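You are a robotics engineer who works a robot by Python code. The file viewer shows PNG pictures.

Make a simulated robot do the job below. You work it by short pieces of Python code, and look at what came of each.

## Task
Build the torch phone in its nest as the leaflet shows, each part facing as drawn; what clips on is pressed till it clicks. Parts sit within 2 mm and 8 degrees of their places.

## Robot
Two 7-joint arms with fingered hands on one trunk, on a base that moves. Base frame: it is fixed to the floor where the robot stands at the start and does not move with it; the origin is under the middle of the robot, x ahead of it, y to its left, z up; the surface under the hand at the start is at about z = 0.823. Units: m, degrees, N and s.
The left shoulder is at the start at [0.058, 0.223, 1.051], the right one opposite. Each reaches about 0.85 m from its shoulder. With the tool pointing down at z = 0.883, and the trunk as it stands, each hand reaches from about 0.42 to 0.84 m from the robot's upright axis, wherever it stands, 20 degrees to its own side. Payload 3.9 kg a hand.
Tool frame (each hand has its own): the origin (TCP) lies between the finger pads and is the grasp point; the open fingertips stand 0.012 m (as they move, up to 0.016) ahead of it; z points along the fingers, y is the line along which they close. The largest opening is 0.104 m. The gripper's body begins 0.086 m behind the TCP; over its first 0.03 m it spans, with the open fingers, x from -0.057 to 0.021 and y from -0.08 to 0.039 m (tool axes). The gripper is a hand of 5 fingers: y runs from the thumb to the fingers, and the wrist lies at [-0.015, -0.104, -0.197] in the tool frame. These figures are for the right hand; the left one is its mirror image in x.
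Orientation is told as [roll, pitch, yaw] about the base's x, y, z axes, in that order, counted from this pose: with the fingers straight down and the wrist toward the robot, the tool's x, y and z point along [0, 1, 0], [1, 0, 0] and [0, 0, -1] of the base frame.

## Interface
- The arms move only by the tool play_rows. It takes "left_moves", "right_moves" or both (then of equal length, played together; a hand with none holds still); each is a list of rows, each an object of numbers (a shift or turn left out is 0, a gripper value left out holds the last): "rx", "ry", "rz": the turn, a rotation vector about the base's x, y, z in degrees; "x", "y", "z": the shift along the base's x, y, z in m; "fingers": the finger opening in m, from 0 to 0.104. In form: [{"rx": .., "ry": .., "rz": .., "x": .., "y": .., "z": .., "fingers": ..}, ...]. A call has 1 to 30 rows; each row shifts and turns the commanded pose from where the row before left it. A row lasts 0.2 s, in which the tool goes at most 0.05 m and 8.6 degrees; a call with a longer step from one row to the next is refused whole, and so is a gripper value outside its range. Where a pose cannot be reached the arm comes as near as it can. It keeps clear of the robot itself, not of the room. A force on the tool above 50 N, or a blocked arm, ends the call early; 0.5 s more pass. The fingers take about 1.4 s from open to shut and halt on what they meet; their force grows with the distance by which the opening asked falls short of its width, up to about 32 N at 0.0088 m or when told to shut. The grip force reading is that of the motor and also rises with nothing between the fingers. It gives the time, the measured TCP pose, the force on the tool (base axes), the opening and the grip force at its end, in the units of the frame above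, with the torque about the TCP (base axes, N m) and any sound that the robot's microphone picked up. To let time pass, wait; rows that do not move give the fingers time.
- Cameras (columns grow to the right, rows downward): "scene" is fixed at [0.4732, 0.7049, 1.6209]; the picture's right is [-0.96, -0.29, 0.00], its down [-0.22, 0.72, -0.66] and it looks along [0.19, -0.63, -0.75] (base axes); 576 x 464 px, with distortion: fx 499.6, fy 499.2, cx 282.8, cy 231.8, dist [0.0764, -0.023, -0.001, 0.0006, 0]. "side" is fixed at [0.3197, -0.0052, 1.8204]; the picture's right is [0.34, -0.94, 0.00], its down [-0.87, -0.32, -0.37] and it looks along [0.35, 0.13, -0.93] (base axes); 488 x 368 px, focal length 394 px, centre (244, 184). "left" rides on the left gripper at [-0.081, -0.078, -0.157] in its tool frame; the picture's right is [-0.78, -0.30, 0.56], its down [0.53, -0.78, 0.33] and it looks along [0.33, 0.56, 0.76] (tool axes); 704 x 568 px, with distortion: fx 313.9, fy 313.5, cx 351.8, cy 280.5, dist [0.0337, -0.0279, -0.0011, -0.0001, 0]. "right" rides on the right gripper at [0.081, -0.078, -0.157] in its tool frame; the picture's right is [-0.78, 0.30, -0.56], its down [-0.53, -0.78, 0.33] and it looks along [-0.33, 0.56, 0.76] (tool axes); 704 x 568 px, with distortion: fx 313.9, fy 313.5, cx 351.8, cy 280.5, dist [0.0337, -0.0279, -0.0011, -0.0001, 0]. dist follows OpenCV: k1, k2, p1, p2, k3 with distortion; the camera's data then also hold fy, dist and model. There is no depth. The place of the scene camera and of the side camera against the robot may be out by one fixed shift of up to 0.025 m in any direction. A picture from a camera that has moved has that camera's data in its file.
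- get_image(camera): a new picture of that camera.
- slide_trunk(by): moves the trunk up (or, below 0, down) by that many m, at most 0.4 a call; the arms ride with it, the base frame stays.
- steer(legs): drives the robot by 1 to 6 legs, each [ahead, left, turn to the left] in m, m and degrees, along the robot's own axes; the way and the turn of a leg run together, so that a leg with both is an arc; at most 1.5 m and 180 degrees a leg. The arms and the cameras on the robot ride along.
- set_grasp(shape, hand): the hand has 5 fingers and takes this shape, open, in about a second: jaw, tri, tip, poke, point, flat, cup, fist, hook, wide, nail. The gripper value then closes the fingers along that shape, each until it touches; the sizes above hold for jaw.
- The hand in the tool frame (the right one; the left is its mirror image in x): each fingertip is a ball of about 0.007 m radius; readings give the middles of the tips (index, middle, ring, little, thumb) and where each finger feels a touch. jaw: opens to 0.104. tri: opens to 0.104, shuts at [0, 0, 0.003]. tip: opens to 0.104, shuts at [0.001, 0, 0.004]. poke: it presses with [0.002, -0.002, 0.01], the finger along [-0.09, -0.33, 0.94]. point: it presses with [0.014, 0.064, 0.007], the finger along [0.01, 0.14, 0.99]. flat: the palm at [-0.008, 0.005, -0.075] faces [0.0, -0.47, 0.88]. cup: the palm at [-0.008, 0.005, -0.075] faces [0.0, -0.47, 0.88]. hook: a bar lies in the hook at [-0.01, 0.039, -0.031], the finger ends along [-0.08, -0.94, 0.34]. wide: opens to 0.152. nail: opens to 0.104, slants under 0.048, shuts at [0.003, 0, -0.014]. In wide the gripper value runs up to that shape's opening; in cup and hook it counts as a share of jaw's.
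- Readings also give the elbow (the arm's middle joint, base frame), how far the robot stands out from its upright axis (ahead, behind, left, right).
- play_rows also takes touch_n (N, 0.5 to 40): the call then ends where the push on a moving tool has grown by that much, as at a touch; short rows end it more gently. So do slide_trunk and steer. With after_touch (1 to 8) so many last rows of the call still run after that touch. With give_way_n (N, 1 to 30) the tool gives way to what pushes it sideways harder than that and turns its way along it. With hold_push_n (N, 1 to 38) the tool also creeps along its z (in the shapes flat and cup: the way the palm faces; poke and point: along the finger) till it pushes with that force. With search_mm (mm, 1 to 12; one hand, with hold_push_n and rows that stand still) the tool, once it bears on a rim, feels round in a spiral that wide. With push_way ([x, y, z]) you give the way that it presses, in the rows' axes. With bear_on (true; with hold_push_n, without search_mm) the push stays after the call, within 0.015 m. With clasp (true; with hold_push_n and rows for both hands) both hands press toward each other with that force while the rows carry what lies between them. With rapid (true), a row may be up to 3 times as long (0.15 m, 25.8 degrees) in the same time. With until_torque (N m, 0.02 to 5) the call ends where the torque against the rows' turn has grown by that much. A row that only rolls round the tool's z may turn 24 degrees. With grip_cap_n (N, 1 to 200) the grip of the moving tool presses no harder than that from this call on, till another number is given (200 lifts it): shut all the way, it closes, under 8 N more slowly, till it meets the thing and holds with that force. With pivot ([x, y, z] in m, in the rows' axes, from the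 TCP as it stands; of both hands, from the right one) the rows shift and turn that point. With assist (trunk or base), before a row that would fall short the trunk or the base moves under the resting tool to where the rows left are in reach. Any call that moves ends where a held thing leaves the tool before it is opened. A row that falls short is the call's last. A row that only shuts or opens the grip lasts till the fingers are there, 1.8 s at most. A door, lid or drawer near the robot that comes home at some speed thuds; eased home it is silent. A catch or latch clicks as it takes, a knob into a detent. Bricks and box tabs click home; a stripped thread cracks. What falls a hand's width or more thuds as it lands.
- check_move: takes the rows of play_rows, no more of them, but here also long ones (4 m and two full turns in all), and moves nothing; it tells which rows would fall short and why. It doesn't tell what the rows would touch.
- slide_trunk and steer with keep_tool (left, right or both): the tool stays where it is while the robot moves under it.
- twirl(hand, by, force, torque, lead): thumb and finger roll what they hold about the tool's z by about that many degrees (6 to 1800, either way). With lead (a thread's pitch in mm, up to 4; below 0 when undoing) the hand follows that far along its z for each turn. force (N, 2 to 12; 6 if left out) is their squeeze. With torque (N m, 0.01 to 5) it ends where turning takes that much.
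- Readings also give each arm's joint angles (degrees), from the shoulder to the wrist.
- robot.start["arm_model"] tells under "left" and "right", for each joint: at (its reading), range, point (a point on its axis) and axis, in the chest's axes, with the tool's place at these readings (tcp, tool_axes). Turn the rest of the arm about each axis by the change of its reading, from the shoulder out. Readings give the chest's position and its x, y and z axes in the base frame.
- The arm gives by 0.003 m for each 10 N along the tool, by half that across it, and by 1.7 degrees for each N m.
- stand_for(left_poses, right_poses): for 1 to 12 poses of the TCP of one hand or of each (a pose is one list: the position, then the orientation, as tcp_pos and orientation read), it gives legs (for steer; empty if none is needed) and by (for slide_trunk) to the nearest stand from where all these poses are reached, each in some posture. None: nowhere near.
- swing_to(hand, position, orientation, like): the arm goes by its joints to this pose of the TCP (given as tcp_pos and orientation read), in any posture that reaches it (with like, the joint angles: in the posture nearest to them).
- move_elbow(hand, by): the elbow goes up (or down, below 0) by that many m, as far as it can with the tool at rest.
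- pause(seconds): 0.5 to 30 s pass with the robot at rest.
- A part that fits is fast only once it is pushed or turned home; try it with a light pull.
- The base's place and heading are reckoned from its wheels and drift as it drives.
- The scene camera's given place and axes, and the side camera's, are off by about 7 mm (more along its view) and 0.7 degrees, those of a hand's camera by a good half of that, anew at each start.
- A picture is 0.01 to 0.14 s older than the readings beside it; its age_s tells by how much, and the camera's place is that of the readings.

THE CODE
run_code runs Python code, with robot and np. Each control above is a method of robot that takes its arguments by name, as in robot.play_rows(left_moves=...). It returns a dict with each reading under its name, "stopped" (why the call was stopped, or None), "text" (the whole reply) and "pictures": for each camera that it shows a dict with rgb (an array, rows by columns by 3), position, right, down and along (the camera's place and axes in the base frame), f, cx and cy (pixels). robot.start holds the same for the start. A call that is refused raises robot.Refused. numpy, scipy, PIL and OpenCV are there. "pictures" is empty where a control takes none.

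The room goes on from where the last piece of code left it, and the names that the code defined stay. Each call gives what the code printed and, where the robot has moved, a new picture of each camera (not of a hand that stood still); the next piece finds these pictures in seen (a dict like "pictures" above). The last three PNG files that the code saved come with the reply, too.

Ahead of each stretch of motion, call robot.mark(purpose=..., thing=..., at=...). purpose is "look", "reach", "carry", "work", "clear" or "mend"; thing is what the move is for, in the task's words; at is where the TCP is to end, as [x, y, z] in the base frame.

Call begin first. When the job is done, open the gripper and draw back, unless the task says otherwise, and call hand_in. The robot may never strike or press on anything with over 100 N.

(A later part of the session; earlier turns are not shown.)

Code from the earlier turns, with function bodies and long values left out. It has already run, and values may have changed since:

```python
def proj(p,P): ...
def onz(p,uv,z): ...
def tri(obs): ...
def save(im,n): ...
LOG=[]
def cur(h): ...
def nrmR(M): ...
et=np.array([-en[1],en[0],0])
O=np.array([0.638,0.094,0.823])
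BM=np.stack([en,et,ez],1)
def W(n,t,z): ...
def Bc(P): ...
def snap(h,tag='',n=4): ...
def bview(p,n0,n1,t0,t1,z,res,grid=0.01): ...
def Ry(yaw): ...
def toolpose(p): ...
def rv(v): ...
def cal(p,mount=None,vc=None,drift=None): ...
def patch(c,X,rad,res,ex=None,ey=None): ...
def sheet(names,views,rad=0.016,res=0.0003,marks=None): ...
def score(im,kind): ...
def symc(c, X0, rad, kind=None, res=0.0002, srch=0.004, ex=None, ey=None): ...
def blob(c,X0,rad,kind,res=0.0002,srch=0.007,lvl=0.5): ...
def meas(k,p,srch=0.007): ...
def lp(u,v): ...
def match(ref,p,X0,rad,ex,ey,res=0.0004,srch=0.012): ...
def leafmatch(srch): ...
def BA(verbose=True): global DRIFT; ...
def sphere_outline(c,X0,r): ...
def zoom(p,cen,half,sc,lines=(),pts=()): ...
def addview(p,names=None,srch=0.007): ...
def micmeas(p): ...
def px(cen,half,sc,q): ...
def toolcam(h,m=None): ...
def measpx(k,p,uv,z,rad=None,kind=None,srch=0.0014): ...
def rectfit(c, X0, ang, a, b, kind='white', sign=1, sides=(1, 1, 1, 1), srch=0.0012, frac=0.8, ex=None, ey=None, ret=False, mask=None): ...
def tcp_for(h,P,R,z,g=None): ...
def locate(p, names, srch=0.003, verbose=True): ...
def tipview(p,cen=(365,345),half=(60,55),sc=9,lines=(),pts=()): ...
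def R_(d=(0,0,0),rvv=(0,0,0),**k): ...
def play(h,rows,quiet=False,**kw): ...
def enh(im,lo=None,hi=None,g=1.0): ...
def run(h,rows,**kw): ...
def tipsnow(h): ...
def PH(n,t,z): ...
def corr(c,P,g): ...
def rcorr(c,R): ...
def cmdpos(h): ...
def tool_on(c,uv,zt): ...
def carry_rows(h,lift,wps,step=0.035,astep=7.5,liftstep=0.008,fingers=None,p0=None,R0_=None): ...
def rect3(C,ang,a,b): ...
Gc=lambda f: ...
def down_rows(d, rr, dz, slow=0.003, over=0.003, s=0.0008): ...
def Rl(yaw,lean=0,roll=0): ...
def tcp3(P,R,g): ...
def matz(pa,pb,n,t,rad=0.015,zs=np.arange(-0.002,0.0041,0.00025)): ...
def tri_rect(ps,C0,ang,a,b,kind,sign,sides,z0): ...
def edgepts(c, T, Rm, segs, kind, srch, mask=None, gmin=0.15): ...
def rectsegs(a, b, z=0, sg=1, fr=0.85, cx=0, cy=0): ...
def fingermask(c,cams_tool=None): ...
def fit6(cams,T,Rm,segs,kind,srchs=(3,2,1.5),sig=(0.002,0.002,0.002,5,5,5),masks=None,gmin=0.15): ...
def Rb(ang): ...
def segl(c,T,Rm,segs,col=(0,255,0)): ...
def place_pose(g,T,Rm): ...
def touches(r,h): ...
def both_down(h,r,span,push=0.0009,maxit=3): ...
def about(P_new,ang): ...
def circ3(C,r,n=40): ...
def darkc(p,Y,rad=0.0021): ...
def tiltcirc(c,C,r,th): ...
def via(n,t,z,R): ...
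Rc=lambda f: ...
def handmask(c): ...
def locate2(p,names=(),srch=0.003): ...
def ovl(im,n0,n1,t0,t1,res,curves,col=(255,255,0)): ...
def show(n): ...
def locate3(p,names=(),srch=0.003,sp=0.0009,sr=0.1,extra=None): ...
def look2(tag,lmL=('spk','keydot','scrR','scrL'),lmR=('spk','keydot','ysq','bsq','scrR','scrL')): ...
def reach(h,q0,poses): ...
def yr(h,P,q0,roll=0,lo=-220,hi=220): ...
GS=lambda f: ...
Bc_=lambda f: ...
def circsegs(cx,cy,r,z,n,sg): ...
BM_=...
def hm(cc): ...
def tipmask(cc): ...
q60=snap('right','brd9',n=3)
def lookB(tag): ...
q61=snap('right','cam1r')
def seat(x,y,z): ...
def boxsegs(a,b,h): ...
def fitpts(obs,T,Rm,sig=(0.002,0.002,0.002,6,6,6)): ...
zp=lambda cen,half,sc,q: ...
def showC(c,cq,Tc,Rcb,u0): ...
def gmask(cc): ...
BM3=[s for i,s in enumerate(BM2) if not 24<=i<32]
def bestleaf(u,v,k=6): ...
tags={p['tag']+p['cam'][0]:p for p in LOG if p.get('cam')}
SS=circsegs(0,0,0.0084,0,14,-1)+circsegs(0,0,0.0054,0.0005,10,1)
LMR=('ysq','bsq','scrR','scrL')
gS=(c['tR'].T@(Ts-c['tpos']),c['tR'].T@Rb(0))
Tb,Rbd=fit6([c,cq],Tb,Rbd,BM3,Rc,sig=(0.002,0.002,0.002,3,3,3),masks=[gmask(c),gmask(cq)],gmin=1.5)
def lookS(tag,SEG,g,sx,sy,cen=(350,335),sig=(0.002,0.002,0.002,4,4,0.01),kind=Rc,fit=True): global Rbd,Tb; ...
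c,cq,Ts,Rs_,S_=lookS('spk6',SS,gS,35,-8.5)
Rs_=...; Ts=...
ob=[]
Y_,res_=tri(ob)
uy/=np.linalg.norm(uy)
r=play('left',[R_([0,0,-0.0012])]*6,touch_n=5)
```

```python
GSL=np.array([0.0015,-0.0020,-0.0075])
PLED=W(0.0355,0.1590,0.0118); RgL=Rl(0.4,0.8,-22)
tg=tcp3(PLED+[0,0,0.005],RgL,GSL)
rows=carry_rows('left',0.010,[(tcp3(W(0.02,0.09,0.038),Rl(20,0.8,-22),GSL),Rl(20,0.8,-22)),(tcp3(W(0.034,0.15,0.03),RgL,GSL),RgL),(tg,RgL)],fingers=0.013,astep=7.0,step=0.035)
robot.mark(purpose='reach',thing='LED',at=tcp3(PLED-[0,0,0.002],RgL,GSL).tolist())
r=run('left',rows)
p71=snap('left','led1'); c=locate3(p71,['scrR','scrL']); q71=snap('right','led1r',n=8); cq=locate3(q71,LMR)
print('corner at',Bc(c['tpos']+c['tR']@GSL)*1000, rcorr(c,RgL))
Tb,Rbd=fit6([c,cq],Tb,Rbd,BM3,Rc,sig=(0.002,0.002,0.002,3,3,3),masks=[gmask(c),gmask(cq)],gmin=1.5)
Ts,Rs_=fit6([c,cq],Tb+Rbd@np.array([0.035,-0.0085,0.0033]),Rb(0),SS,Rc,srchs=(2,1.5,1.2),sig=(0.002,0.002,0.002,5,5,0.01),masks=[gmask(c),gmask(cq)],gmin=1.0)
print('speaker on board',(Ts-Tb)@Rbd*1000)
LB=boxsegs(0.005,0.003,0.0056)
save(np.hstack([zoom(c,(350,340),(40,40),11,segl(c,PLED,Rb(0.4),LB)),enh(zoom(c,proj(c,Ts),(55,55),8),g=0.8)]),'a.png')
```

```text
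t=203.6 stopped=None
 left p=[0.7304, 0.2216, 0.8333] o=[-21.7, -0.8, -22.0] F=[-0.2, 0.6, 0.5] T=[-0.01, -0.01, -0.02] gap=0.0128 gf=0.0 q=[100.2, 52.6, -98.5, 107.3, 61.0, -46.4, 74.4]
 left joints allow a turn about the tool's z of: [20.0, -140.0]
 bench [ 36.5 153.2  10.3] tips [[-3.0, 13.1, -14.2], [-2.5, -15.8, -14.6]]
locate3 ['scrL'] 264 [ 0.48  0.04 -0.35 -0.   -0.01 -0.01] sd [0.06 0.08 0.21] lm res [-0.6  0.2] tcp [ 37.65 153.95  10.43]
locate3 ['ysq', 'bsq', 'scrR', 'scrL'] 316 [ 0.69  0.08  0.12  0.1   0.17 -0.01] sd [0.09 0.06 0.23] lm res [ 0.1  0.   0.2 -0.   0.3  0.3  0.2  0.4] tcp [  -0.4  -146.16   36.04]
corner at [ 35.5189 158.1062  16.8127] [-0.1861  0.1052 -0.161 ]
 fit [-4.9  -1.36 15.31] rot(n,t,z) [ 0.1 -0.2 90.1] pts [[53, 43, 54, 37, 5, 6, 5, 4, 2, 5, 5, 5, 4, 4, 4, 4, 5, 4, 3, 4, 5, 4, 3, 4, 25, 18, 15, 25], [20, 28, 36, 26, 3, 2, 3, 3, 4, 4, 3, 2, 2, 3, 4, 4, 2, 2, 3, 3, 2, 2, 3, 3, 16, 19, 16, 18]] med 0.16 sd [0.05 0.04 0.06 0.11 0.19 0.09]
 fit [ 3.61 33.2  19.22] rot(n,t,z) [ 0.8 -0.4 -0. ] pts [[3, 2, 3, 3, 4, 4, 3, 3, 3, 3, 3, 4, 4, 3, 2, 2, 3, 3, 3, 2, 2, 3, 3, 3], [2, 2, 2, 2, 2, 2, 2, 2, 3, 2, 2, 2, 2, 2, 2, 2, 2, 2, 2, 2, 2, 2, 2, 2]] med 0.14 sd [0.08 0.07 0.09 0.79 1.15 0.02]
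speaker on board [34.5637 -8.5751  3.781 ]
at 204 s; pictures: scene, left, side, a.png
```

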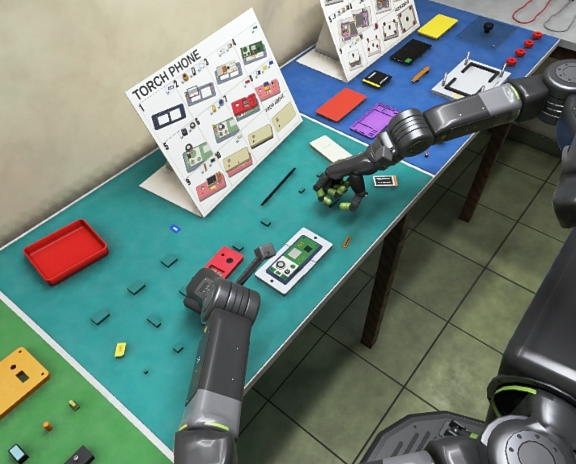

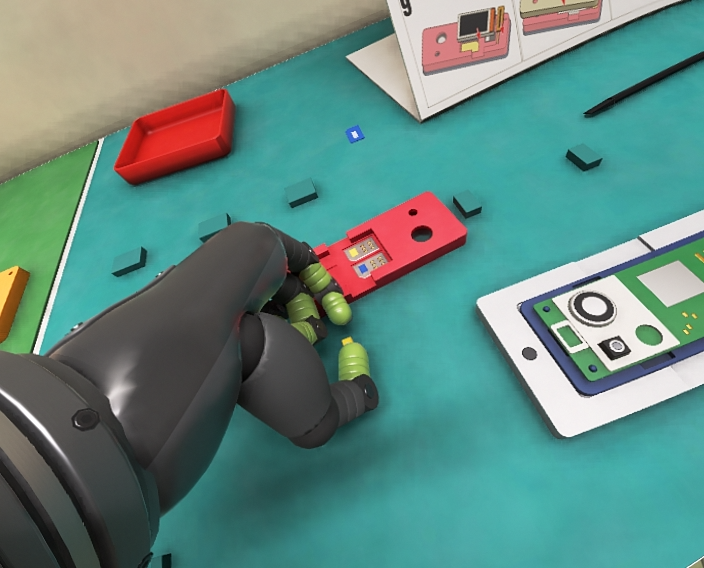

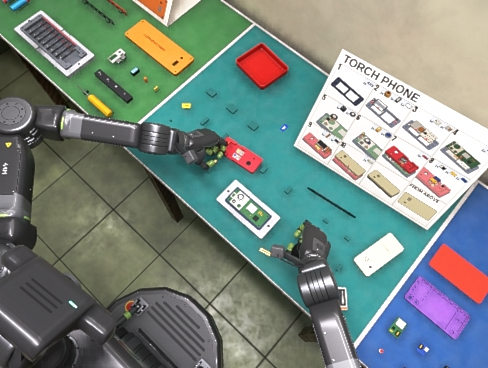

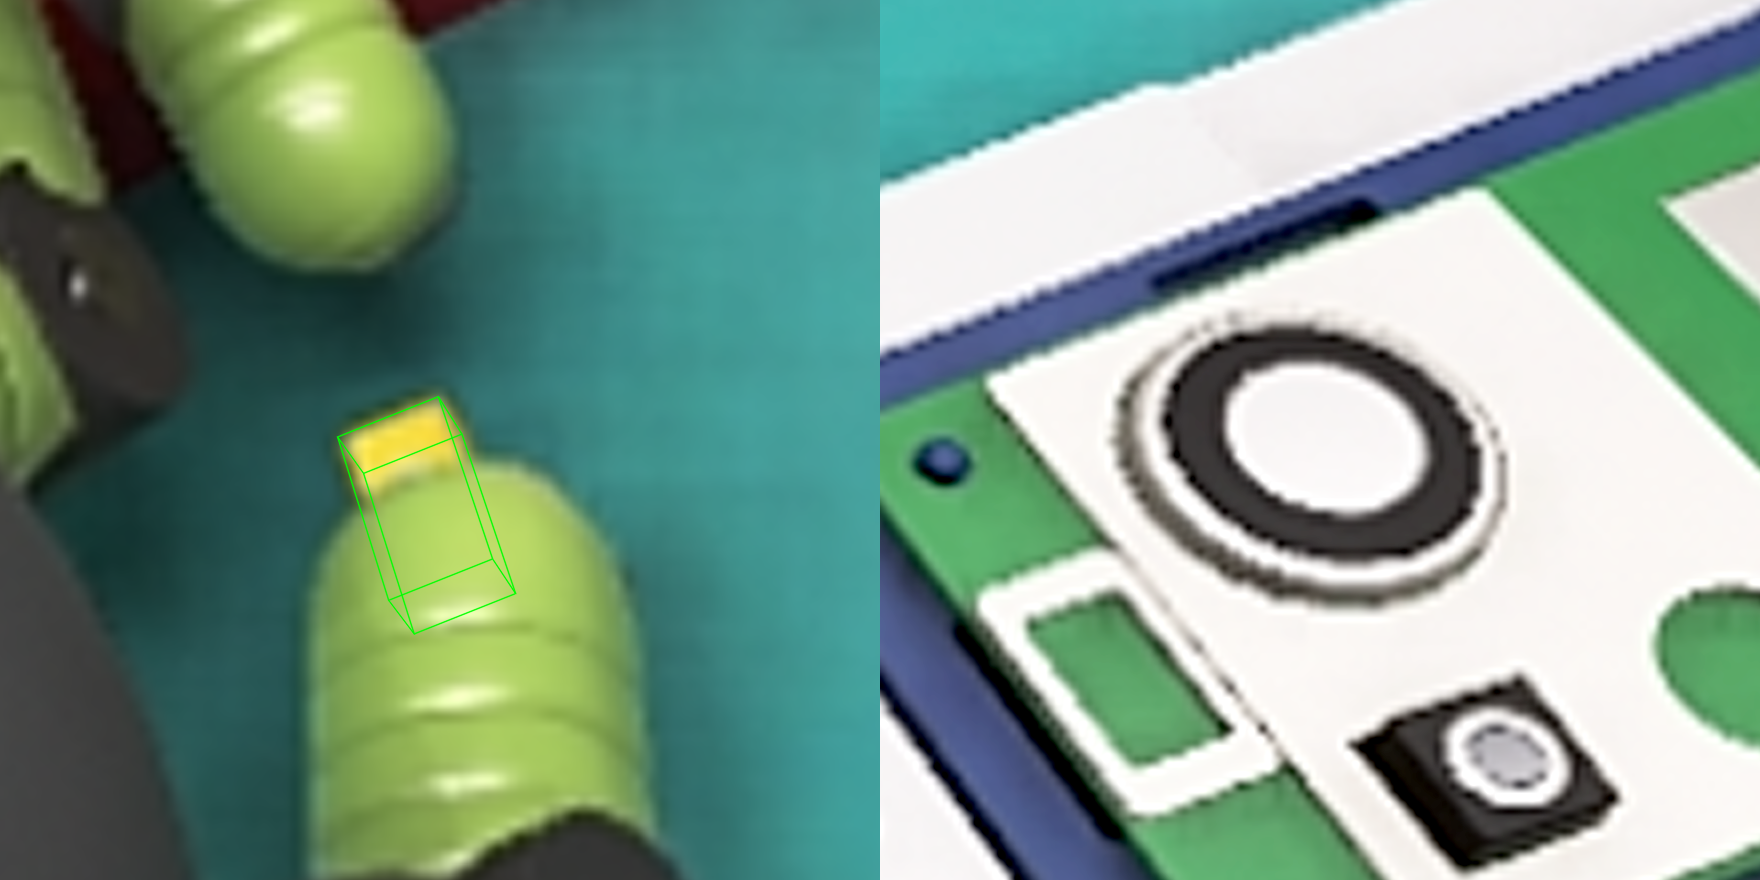

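```python
cz=c['tpos']+c['tR']@GSL; d=PLED-[0,0,0.0018]-cz; print(BM.T@d*1000, Bc(cmdpos('left')[0])*1000)
r=play('left',[R_(d*[1,1,0.6],rcorr(c,RgL)),R_(d*[0,0,0.4]),R_(),R_(fingers=0.0)],grip_cap_n=2.2); print(touches(r,'left'))
p72=snap('left','led2'); c=locate3(p72,['scrR','scrL']); q72=snap('right','led2r',n=8); cq=locate3(q72,LMR)
for t_ in touches(r,'left'):
    if t_: print((Bc(c['tpos']+c['tR']@np.array(t_))*1000).round(1))
save(np.hstack([enh(zoom(c,(350,335),(25,25),17,segl(c,PLED,Rb(0.4),LB)),g=0.8),enh(zoom(cq,proj(cq,PLED),(17,17),25,segl(cq,PLED,Rb(0.4),LB)),g=0.8)]),'a.png')
```

```text
[-0.0189  0.8938 -6.8127] [ 38.091  154.6851   8.7099]
t=205.3 stopped=None
 left p=[0.732, 0.2235, 0.825] o=[-22.1, -1.0, -22.1] F=[-0.6, -0.6, -1.3] T=[-0.01, -0.03, -0.03] gap=0.0062 gf=2.5 q=[100.4, 52.8, -100.3, 107.3, 59.9, -44.5, 75.4]
 left_touch: [[0.0007, 0.0037, -0.0079], -, -, -, [0.0014, -0.0072, -0.0073]] | left joints allow a turn about the tool's z of: [20.0, -140.0]
 bench [ 37.3 155.6   2. ] tips [[-4.3, 8.6, -14.4], [-2.2, -12.7, -15.1]]
[[0.0007, 0.0037, -0.0079], None, None, None, [0.0014, -0.0072, -0.0073]]
locate3 ['scrL'] 266 [ 0.29  0.2   0.1  -0.04  0.01  0.05] sd [0.06 0.09 0.2 ] lm res [-0.7  0.1] tcp [ 37.95 155.36   2.63]
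locate3 ['ysq', 'bsq', 'scrR', 'scrL'] 316 [ 0.71  0.05  0.1   0.11  0.17 -0.02] sd [0.09 0.06 0.23] lm res [ 0.1  0.   0.3 -0.1  0.4  0.3  0.2  0.4] tcp [  -0.28 -146.2    35.86]
[ 41.5 159.    9.7]
[ 30.6 159.3   8.7]
at 205 s; pictures: scene, left, side, a.png
```

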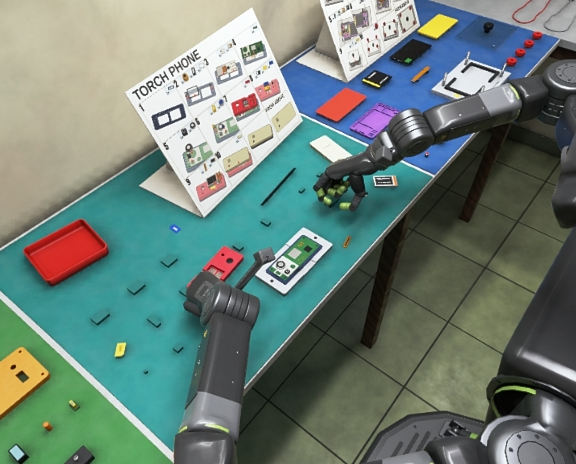

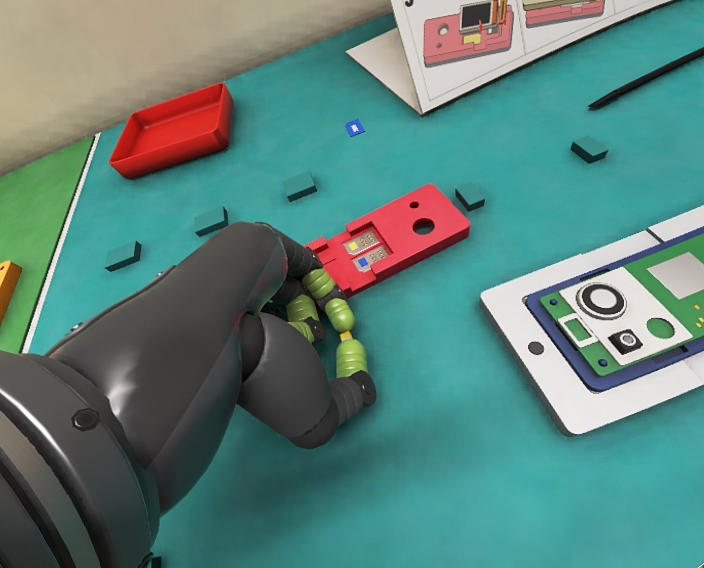

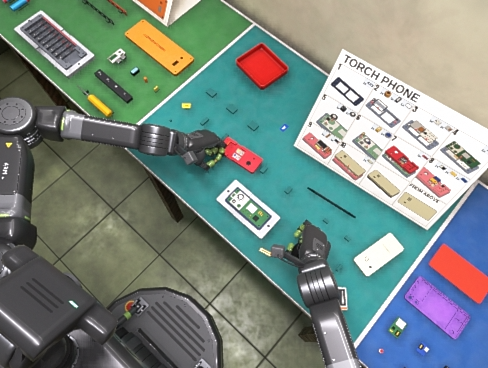

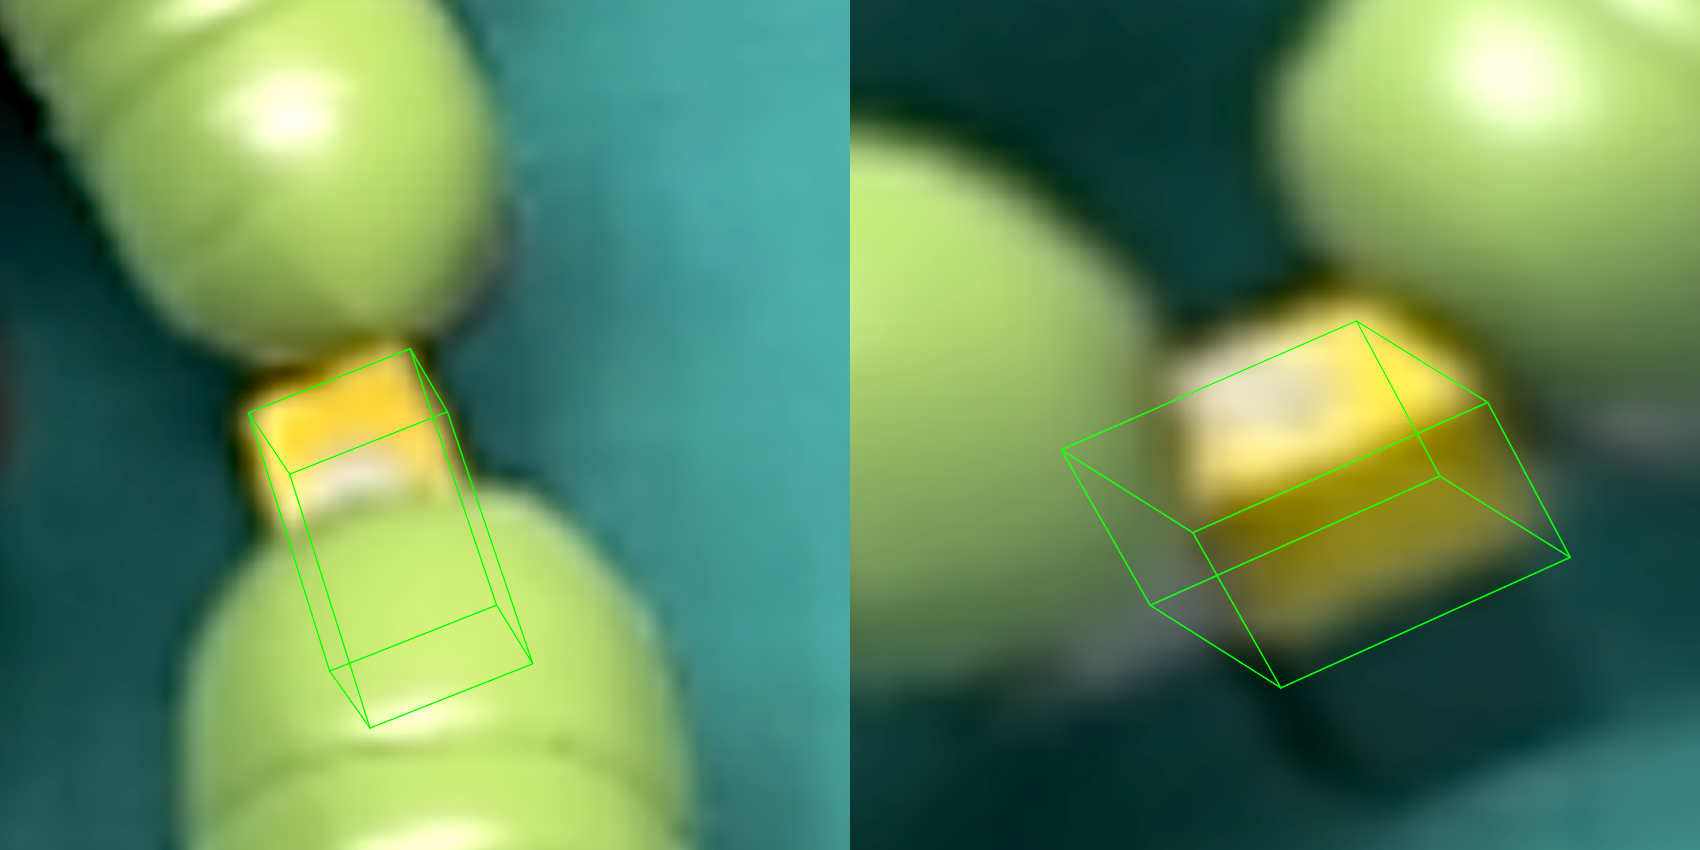

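```python
Tl=W(0.0359,0.1593,0.0118)
gL=(c['tR'].T@(Tl-c['tpos']),c['tR'].T@Rb(0.4))
SL_=Tb+Rbd@np.array([0.053,0,0.0054]); print(Bc(SL_)*1000)
tp,tR=place_pose(gL,SL_+[0,0,0.0042],Rb(0.1))
robot.mark(purpose='carry',thing='LED',at=(tp-[0,0,0.0042]).tolist())
rows=carry_rows('left',0.008,[(c['tpos']+(tp-c['tpos'])*0.25*np.array([1,1,0])+[0,0,0.017],tR),(tp+(c['tpos']-tp)*0.12*np.array([1,1,0])+[0,0,0.003],tR),(tp,tR)],p0=c['tpos'],R0_=c['tR'],step=0.03,liftstep=0.004)
r=run('left',rows); print(touches(r,'left'))
LB=boxsegs(0.005,0.003,0.0052)
c,cq,Tl,Rl_m,S_=lookS('led3',LB,gL,53,0,fit=False)
```

```text
[-4.9997 51.6127 20.9365]
t=207.8 stopped=None
 left p=[0.6533, 0.1391, 0.8375] o=[-22.3, -1.0, -22.6] F=[-0.8, -0.1, 0.8] T=[0.04, 0.01, -0.01] gap=0.0052 gf=1.6 q=[99.9, 40.1, -97.4, 114.7, 50.0, -57.3, 94.6]
 left_touch: [[0.0007, 0.0035, -0.0079], -, -, -, [0.0008, -0.0066, -0.0081]] | left joints allow a turn about the tool's z of: [40.0, -150.0]
 bench [-3.1 47.5 14.5] tips [[-4.5, 7.6, -13.3], [-1.9, -11.7, -14.8]]
[[0.0007, 0.0035, -0.0079], None, None, None, [0.0008, -0.0066, -0.0081]]
locate3 ['scrR'] 246 [-0.3   0.13 -0.4   0.02 -0.01  0.06] sd [0.07 0.14 0.21] lm res [-0.   0.3] tcp [-2.44 48.01 15.17]
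locate3 ['ysq', 'bsq', 'scrR'] 240 [ 0.89  0.09 -0.04  0.08  0.16  0.05] sd [0.1  0.07 0.26] lm res [ 0.3 -0.  -1.5  0.5  0.3  0.3] tcp [  -0.22 -146.42   35.78]
 fit [-4.93 -1.51 15.39] rot(n,t,z) [ 0.2  0.  90.1] pts [[2, 35, 37, 28, 3, 4, 4, 4, 4, 3, 3, 3, 4, 2, 2, 0, 3, 3, 3, 3, 3, 3, 3, 3, 17, 23, 17, 21], [32, 28, 36, 26, 3, 2, 3, 3, 4, 4, 3, 2, 2, 3, 4, 4, 2, 2, 3, 3, 2, 2, 3, 3, 16, 19, 16, 18]] med 0.15 sd [0.07 0.05 0.13 0.23 0.23 0.13]
rigid [-4.46 51.97 24.34]
seat [-4.98 51.49 16.98]
at 208 s; pictures: scene, left, side, a.png
```

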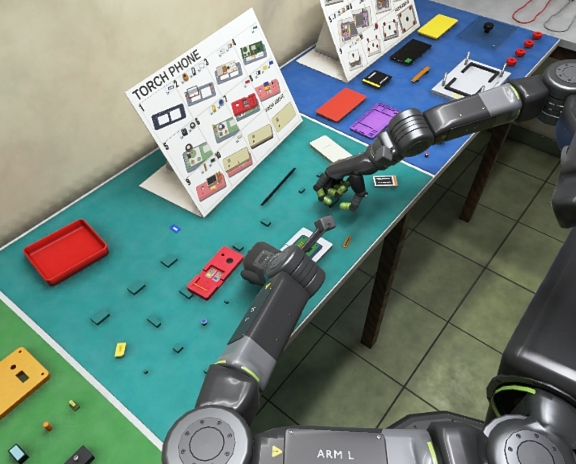

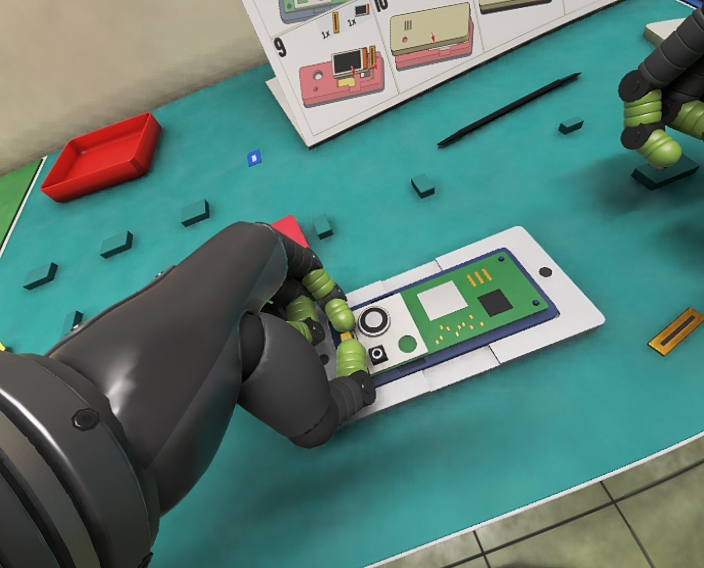

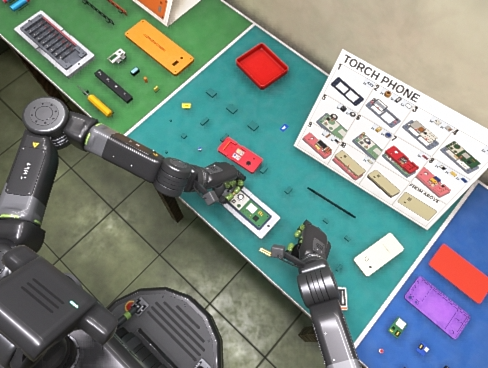

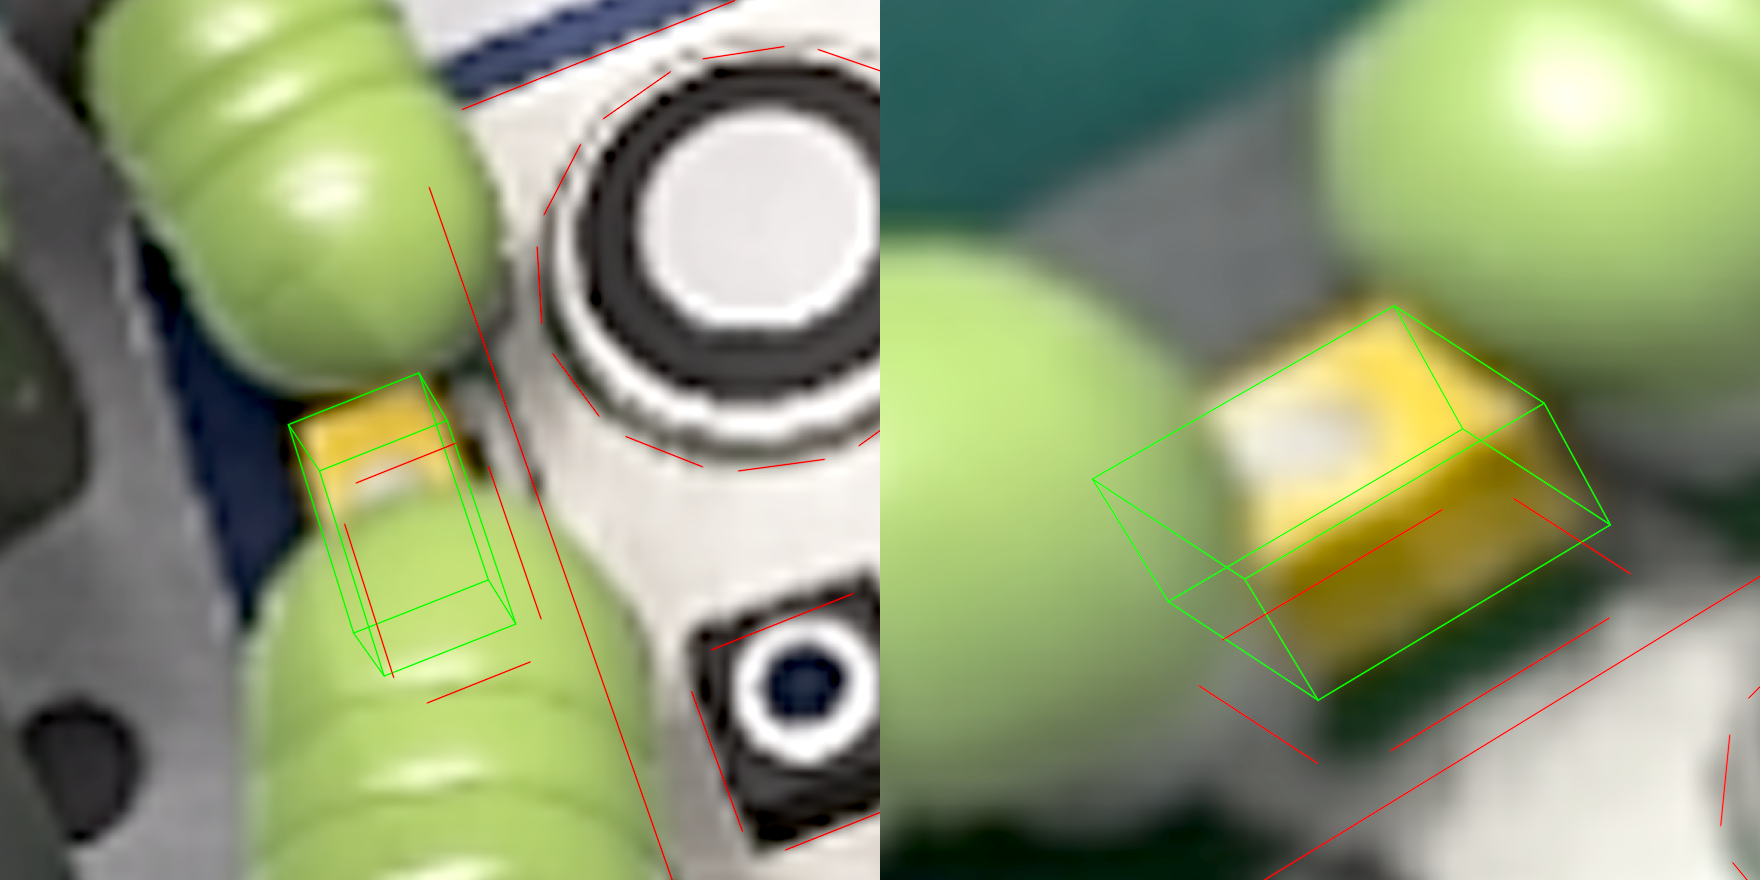

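```python
d=S_-Tl; d[2]=-0.0012
r=play('left',[R_(d),R_()]); print(touches(r,'left'))
c,cq,Tl,Rl_m,S_=lookS('led4',LB,gL,53,0,fit=False)
```

```text
t=208.7 stopped=None
 left p=[0.6544, 0.1409, 0.8372] o=[-22.2, -1.0, -22.6] F=[-0.2, -0.2, -0.1] T=[0.01, 0.0, -0.01] gap=0.0052 gf=2.3 q=[99.7, 40.2, -97.4, 114.7, 49.8, -57.3, 94.7]
 left_touch: [[0.0008, 0.0024, -0.008], -, -, -, [0.0005, -0.0066, -0.0077]] | left joints allow a turn about the tool's z of: [40.0, -150.0]
 bench [-2.8 49.6 14.2] tips [[-4.5, 7.6, -13.3], [-1.9, -11.7, -14.8]]
[[0.0008, 0.0024, -0.008], None, None, None, [0.0005, -0.0066, -0.0077]]
locate3 ['scrR'] 247 [-0.28 -0.21 -0.63  0.02 -0.    0.09] sd [0.07 0.14 0.21] lm res [-0.   0.2] tcp [-2.5  48.39 14.06]
locate3 ['ysq', 'bsq', 'scrR'] 238 [ 0.88  0.08 -0.07  0.09  0.16  0.05] sd [0.1  0.07 0.26] lm res [ 0.3 -0.1 -1.1  0.5  0.3  0.3] tcp [  -0.24 -146.44   35.74]
 fit [-4.92 -1.48 15.37] rot(n,t,z) [ 0.1  0.1 90. ] pts [[3, 35, 37, 29, 3, 4, 4, 4, 4, 3, 2, 3, 4, 3, 2, 1, 3, 3, 3, 3, 3, 3, 3, 3, 17, 23, 17, 22], [32, 28, 36, 26, 3, 2, 3, 3, 4, 4, 3, 2, 2, 3, 4, 4, 2, 2, 3, 3, 2, 2, 3, 3, 16, 19, 16, 18]] med 0.13 sd [0.07 0.05 0.13 0.21 0.23 0.12]
rigid [-4.51 52.35 23.23]
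seat [-4.96 51.52 16.89]
at 209 s; pictures: scene, side, a.png
```

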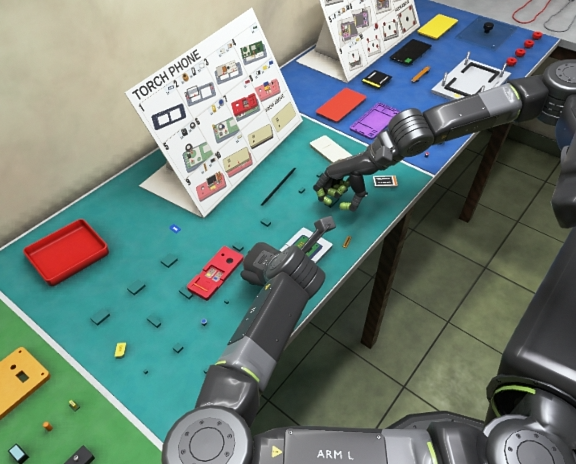

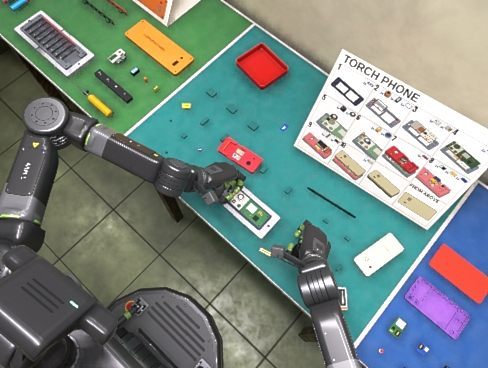

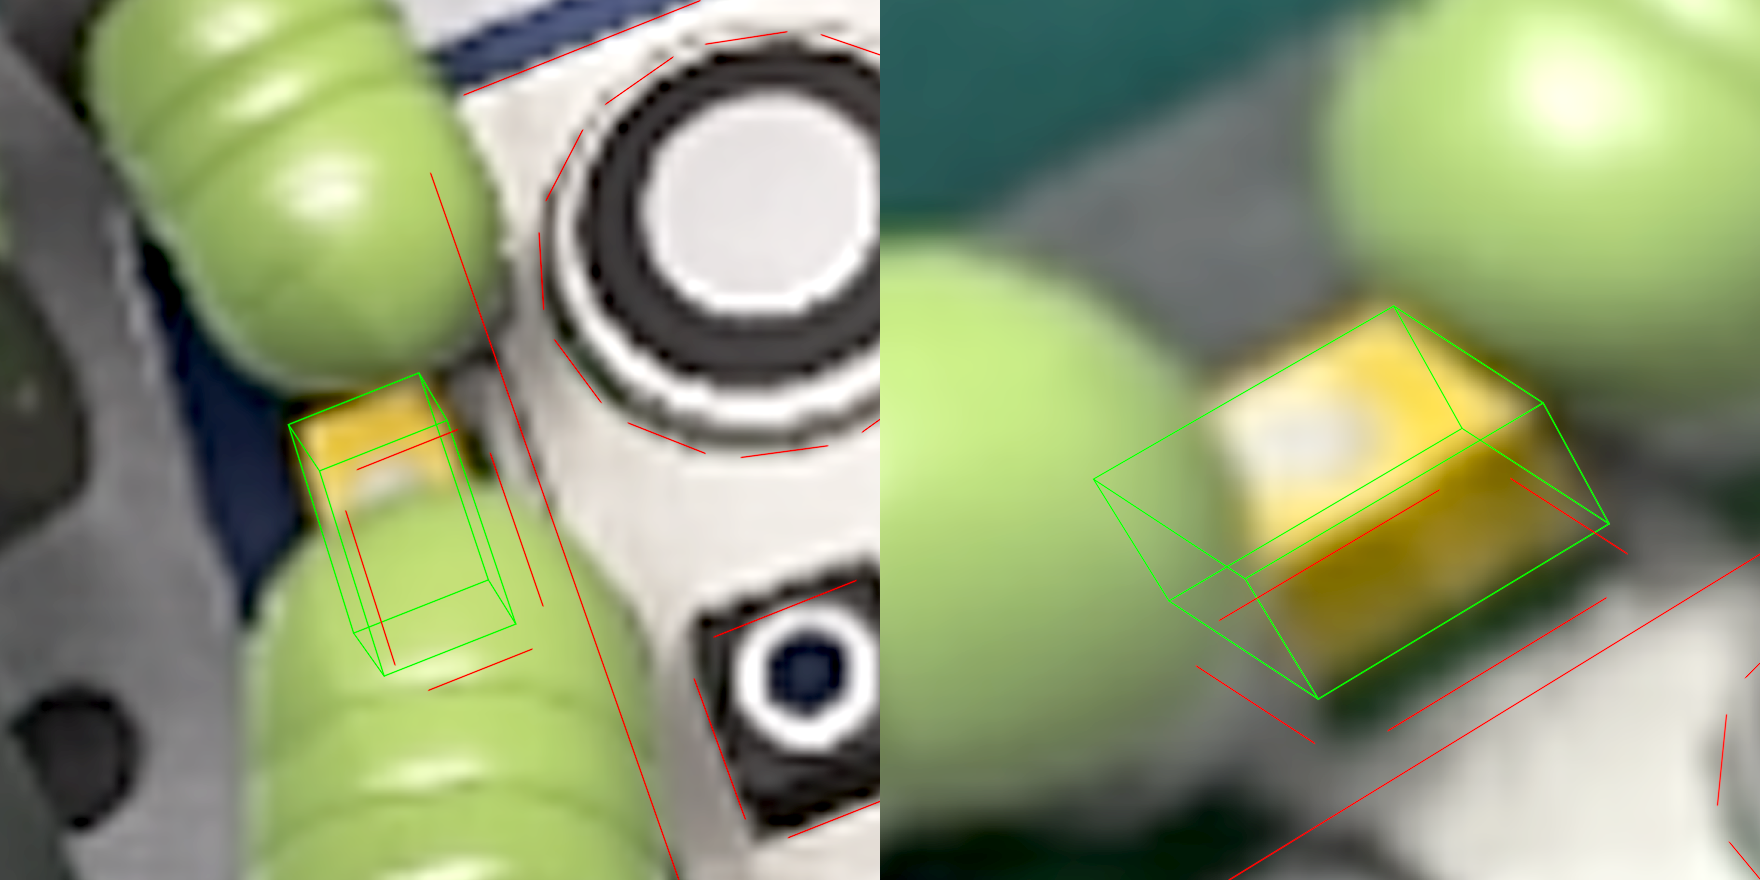

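```python
d=S_-Tl; d[2]=-0.0002
r=play('left',[R_(d),R_()],quiet=True)
c,cq,Tl,Rl_m,S_=lookS('led5',LB,gL,53,0,fit=False)
```

```text
locate3 ['scrR'] 247 [ 0.45 -0.3  -0.19  0.01 -0.01  0.11] sd [0.07 0.14 0.21] lm res [-0.1  0.2] tcp [-3.   47.31 13.93]
locate3 ['ysq', 'bsq', 'scrR'] 239 [ 0.9   0.1  -0.07  0.11  0.18  0.04] sd [0.1  0.07 0.26] lm res [ 0.3 -0.  -1.   0.6  0.3  0.3] tcp [  -0.19 -146.51   35.74]
 fit [-4.95 -1.52 15.46] rot(n,t,z) [ 0.2  0.1 90. ] pts [[3, 35, 37, 27, 2, 4, 4, 4, 4, 3, 3, 3, 4, 3, 0, 0, 3, 3, 3, 3, 3, 3, 3, 3, 17, 23, 17, 22], [28, 28, 36, 26, 3, 2, 3, 3, 4, 4, 3, 2, 2, 3, 4, 4, 2, 2, 3, 3, 2, 2, 3, 3, 16, 19, 16, 18]] med 0.15 sd [0.07 0.05 0.13 0.23 0.23 0.13]
rigid [-5.01 51.27 23.1 ]
seat [-4.98 51.48 16.98]
at 209 s; pictures: scene, side, a.png
```

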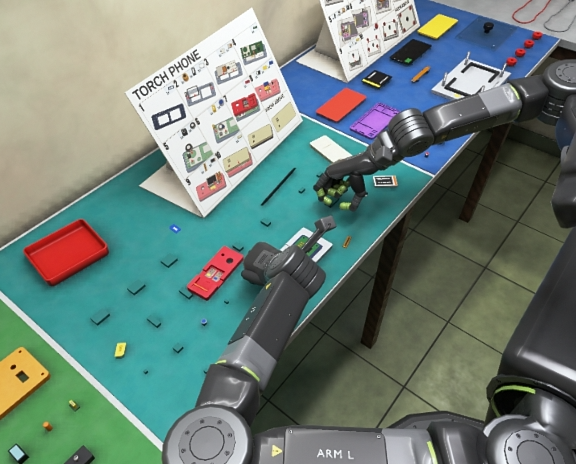

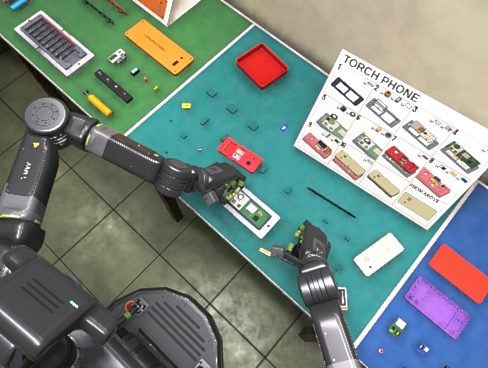

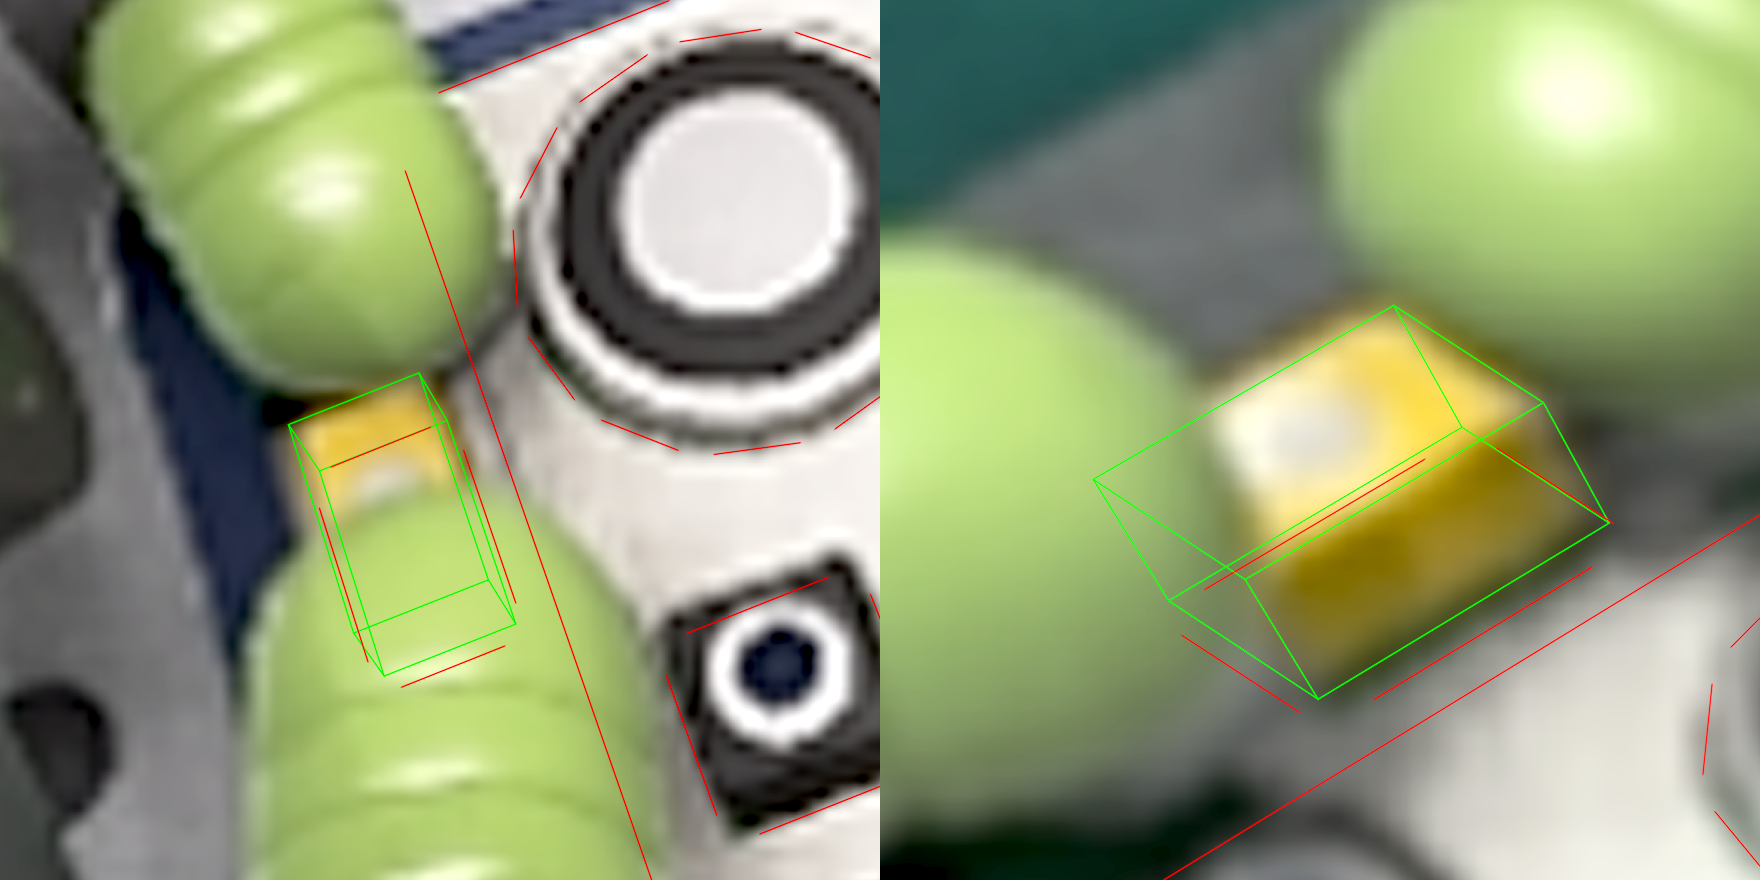

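```python
r=play('left',[R_([0,0,-0.0006])]*8,touch_n=2.5); print(touches(r,'left'))
c,cq,Tl,Rl_m,S_=lookS('led6',LB,gL,53,0,fit=False)
```

```text
t=211.6 stopped=stopped in row 8 (left hand): the force on the tool changed by as much as was asked; the commanded pose now lies on the row's line, as far along as the tool got
 left p=[0.6523, 0.1393, 0.8334] o=[-22.2, -1.0, -22.6] F=[0.1, -0.3, 2.1] T=[0.04, 0.0, -0.01] gap=0.0055 gf=2.6 q=[99.3, 40.1, -97.4, 114.7, 49.3, -57.3, 94.9]
 left_touch: [[-0.0011, 0.0032, -0.0094], -, -, -, [0.0011, -0.0073, -0.0082]] | left joints allow a turn about the tool's z of: [40.0, -110.0] | stopped in row 8 (left hand): the force on the tool changed by as much as was asked; the commanded pose now lies on the row's line, as far along as the tool got
 bench [-4.1 47.3 10.4] tips [[-4.6, 9.0, -13.2], [-1.9, -11.7, -14.8]]
[[-0.0011, 0.0032, -0.0094], None, None, None, [0.0011, -0.0073, -0.0082]]
locate3 ['scrR'] 249 [-0.05  0.08  0.45  0.01  0.01  0.08] sd [0.06 0.14 0.21] lm res [-0.1  0.2] tcp [-3.22 47.63 11.03]
locate3 ['ysq', 'bsq', 'scrR'] 239 [ 0.81  0.05 -0.01  0.13  0.16  0.  ] sd [0.09 0.07 0.25] lm res [ 0.2  0.  -0.2  0.2  0.3  0.4] tcp [  -0.3  -146.49   35.7 ]
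 fit [-4.8  -1.28 15.52] rot(n,t,z) [ 0.3  0.1 90. ] pts [[3, 36, 37, 28, 2, 4, 4, 4, 4, 3, 3, 3, 4, 3, 0, 0, 3, 3, 3, 3, 3, 3, 3, 3, 17, 23, 17, 22], [8, 28, 36, 26, 3, 2, 3, 3, 4, 4, 3, 2, 2, 3, 4, 4, 2, 2, 3, 3, 2, 2, 3, 3, 16, 19, 16, 18]] med 0.15 sd [0.07 0.05 0.13 0.26 0.25 0.14]
rigid [-5.23 51.58 20.2 ]
seat [-4.76 51.72 17.05]
at 212 s; pictures: scene, side, a.png
```

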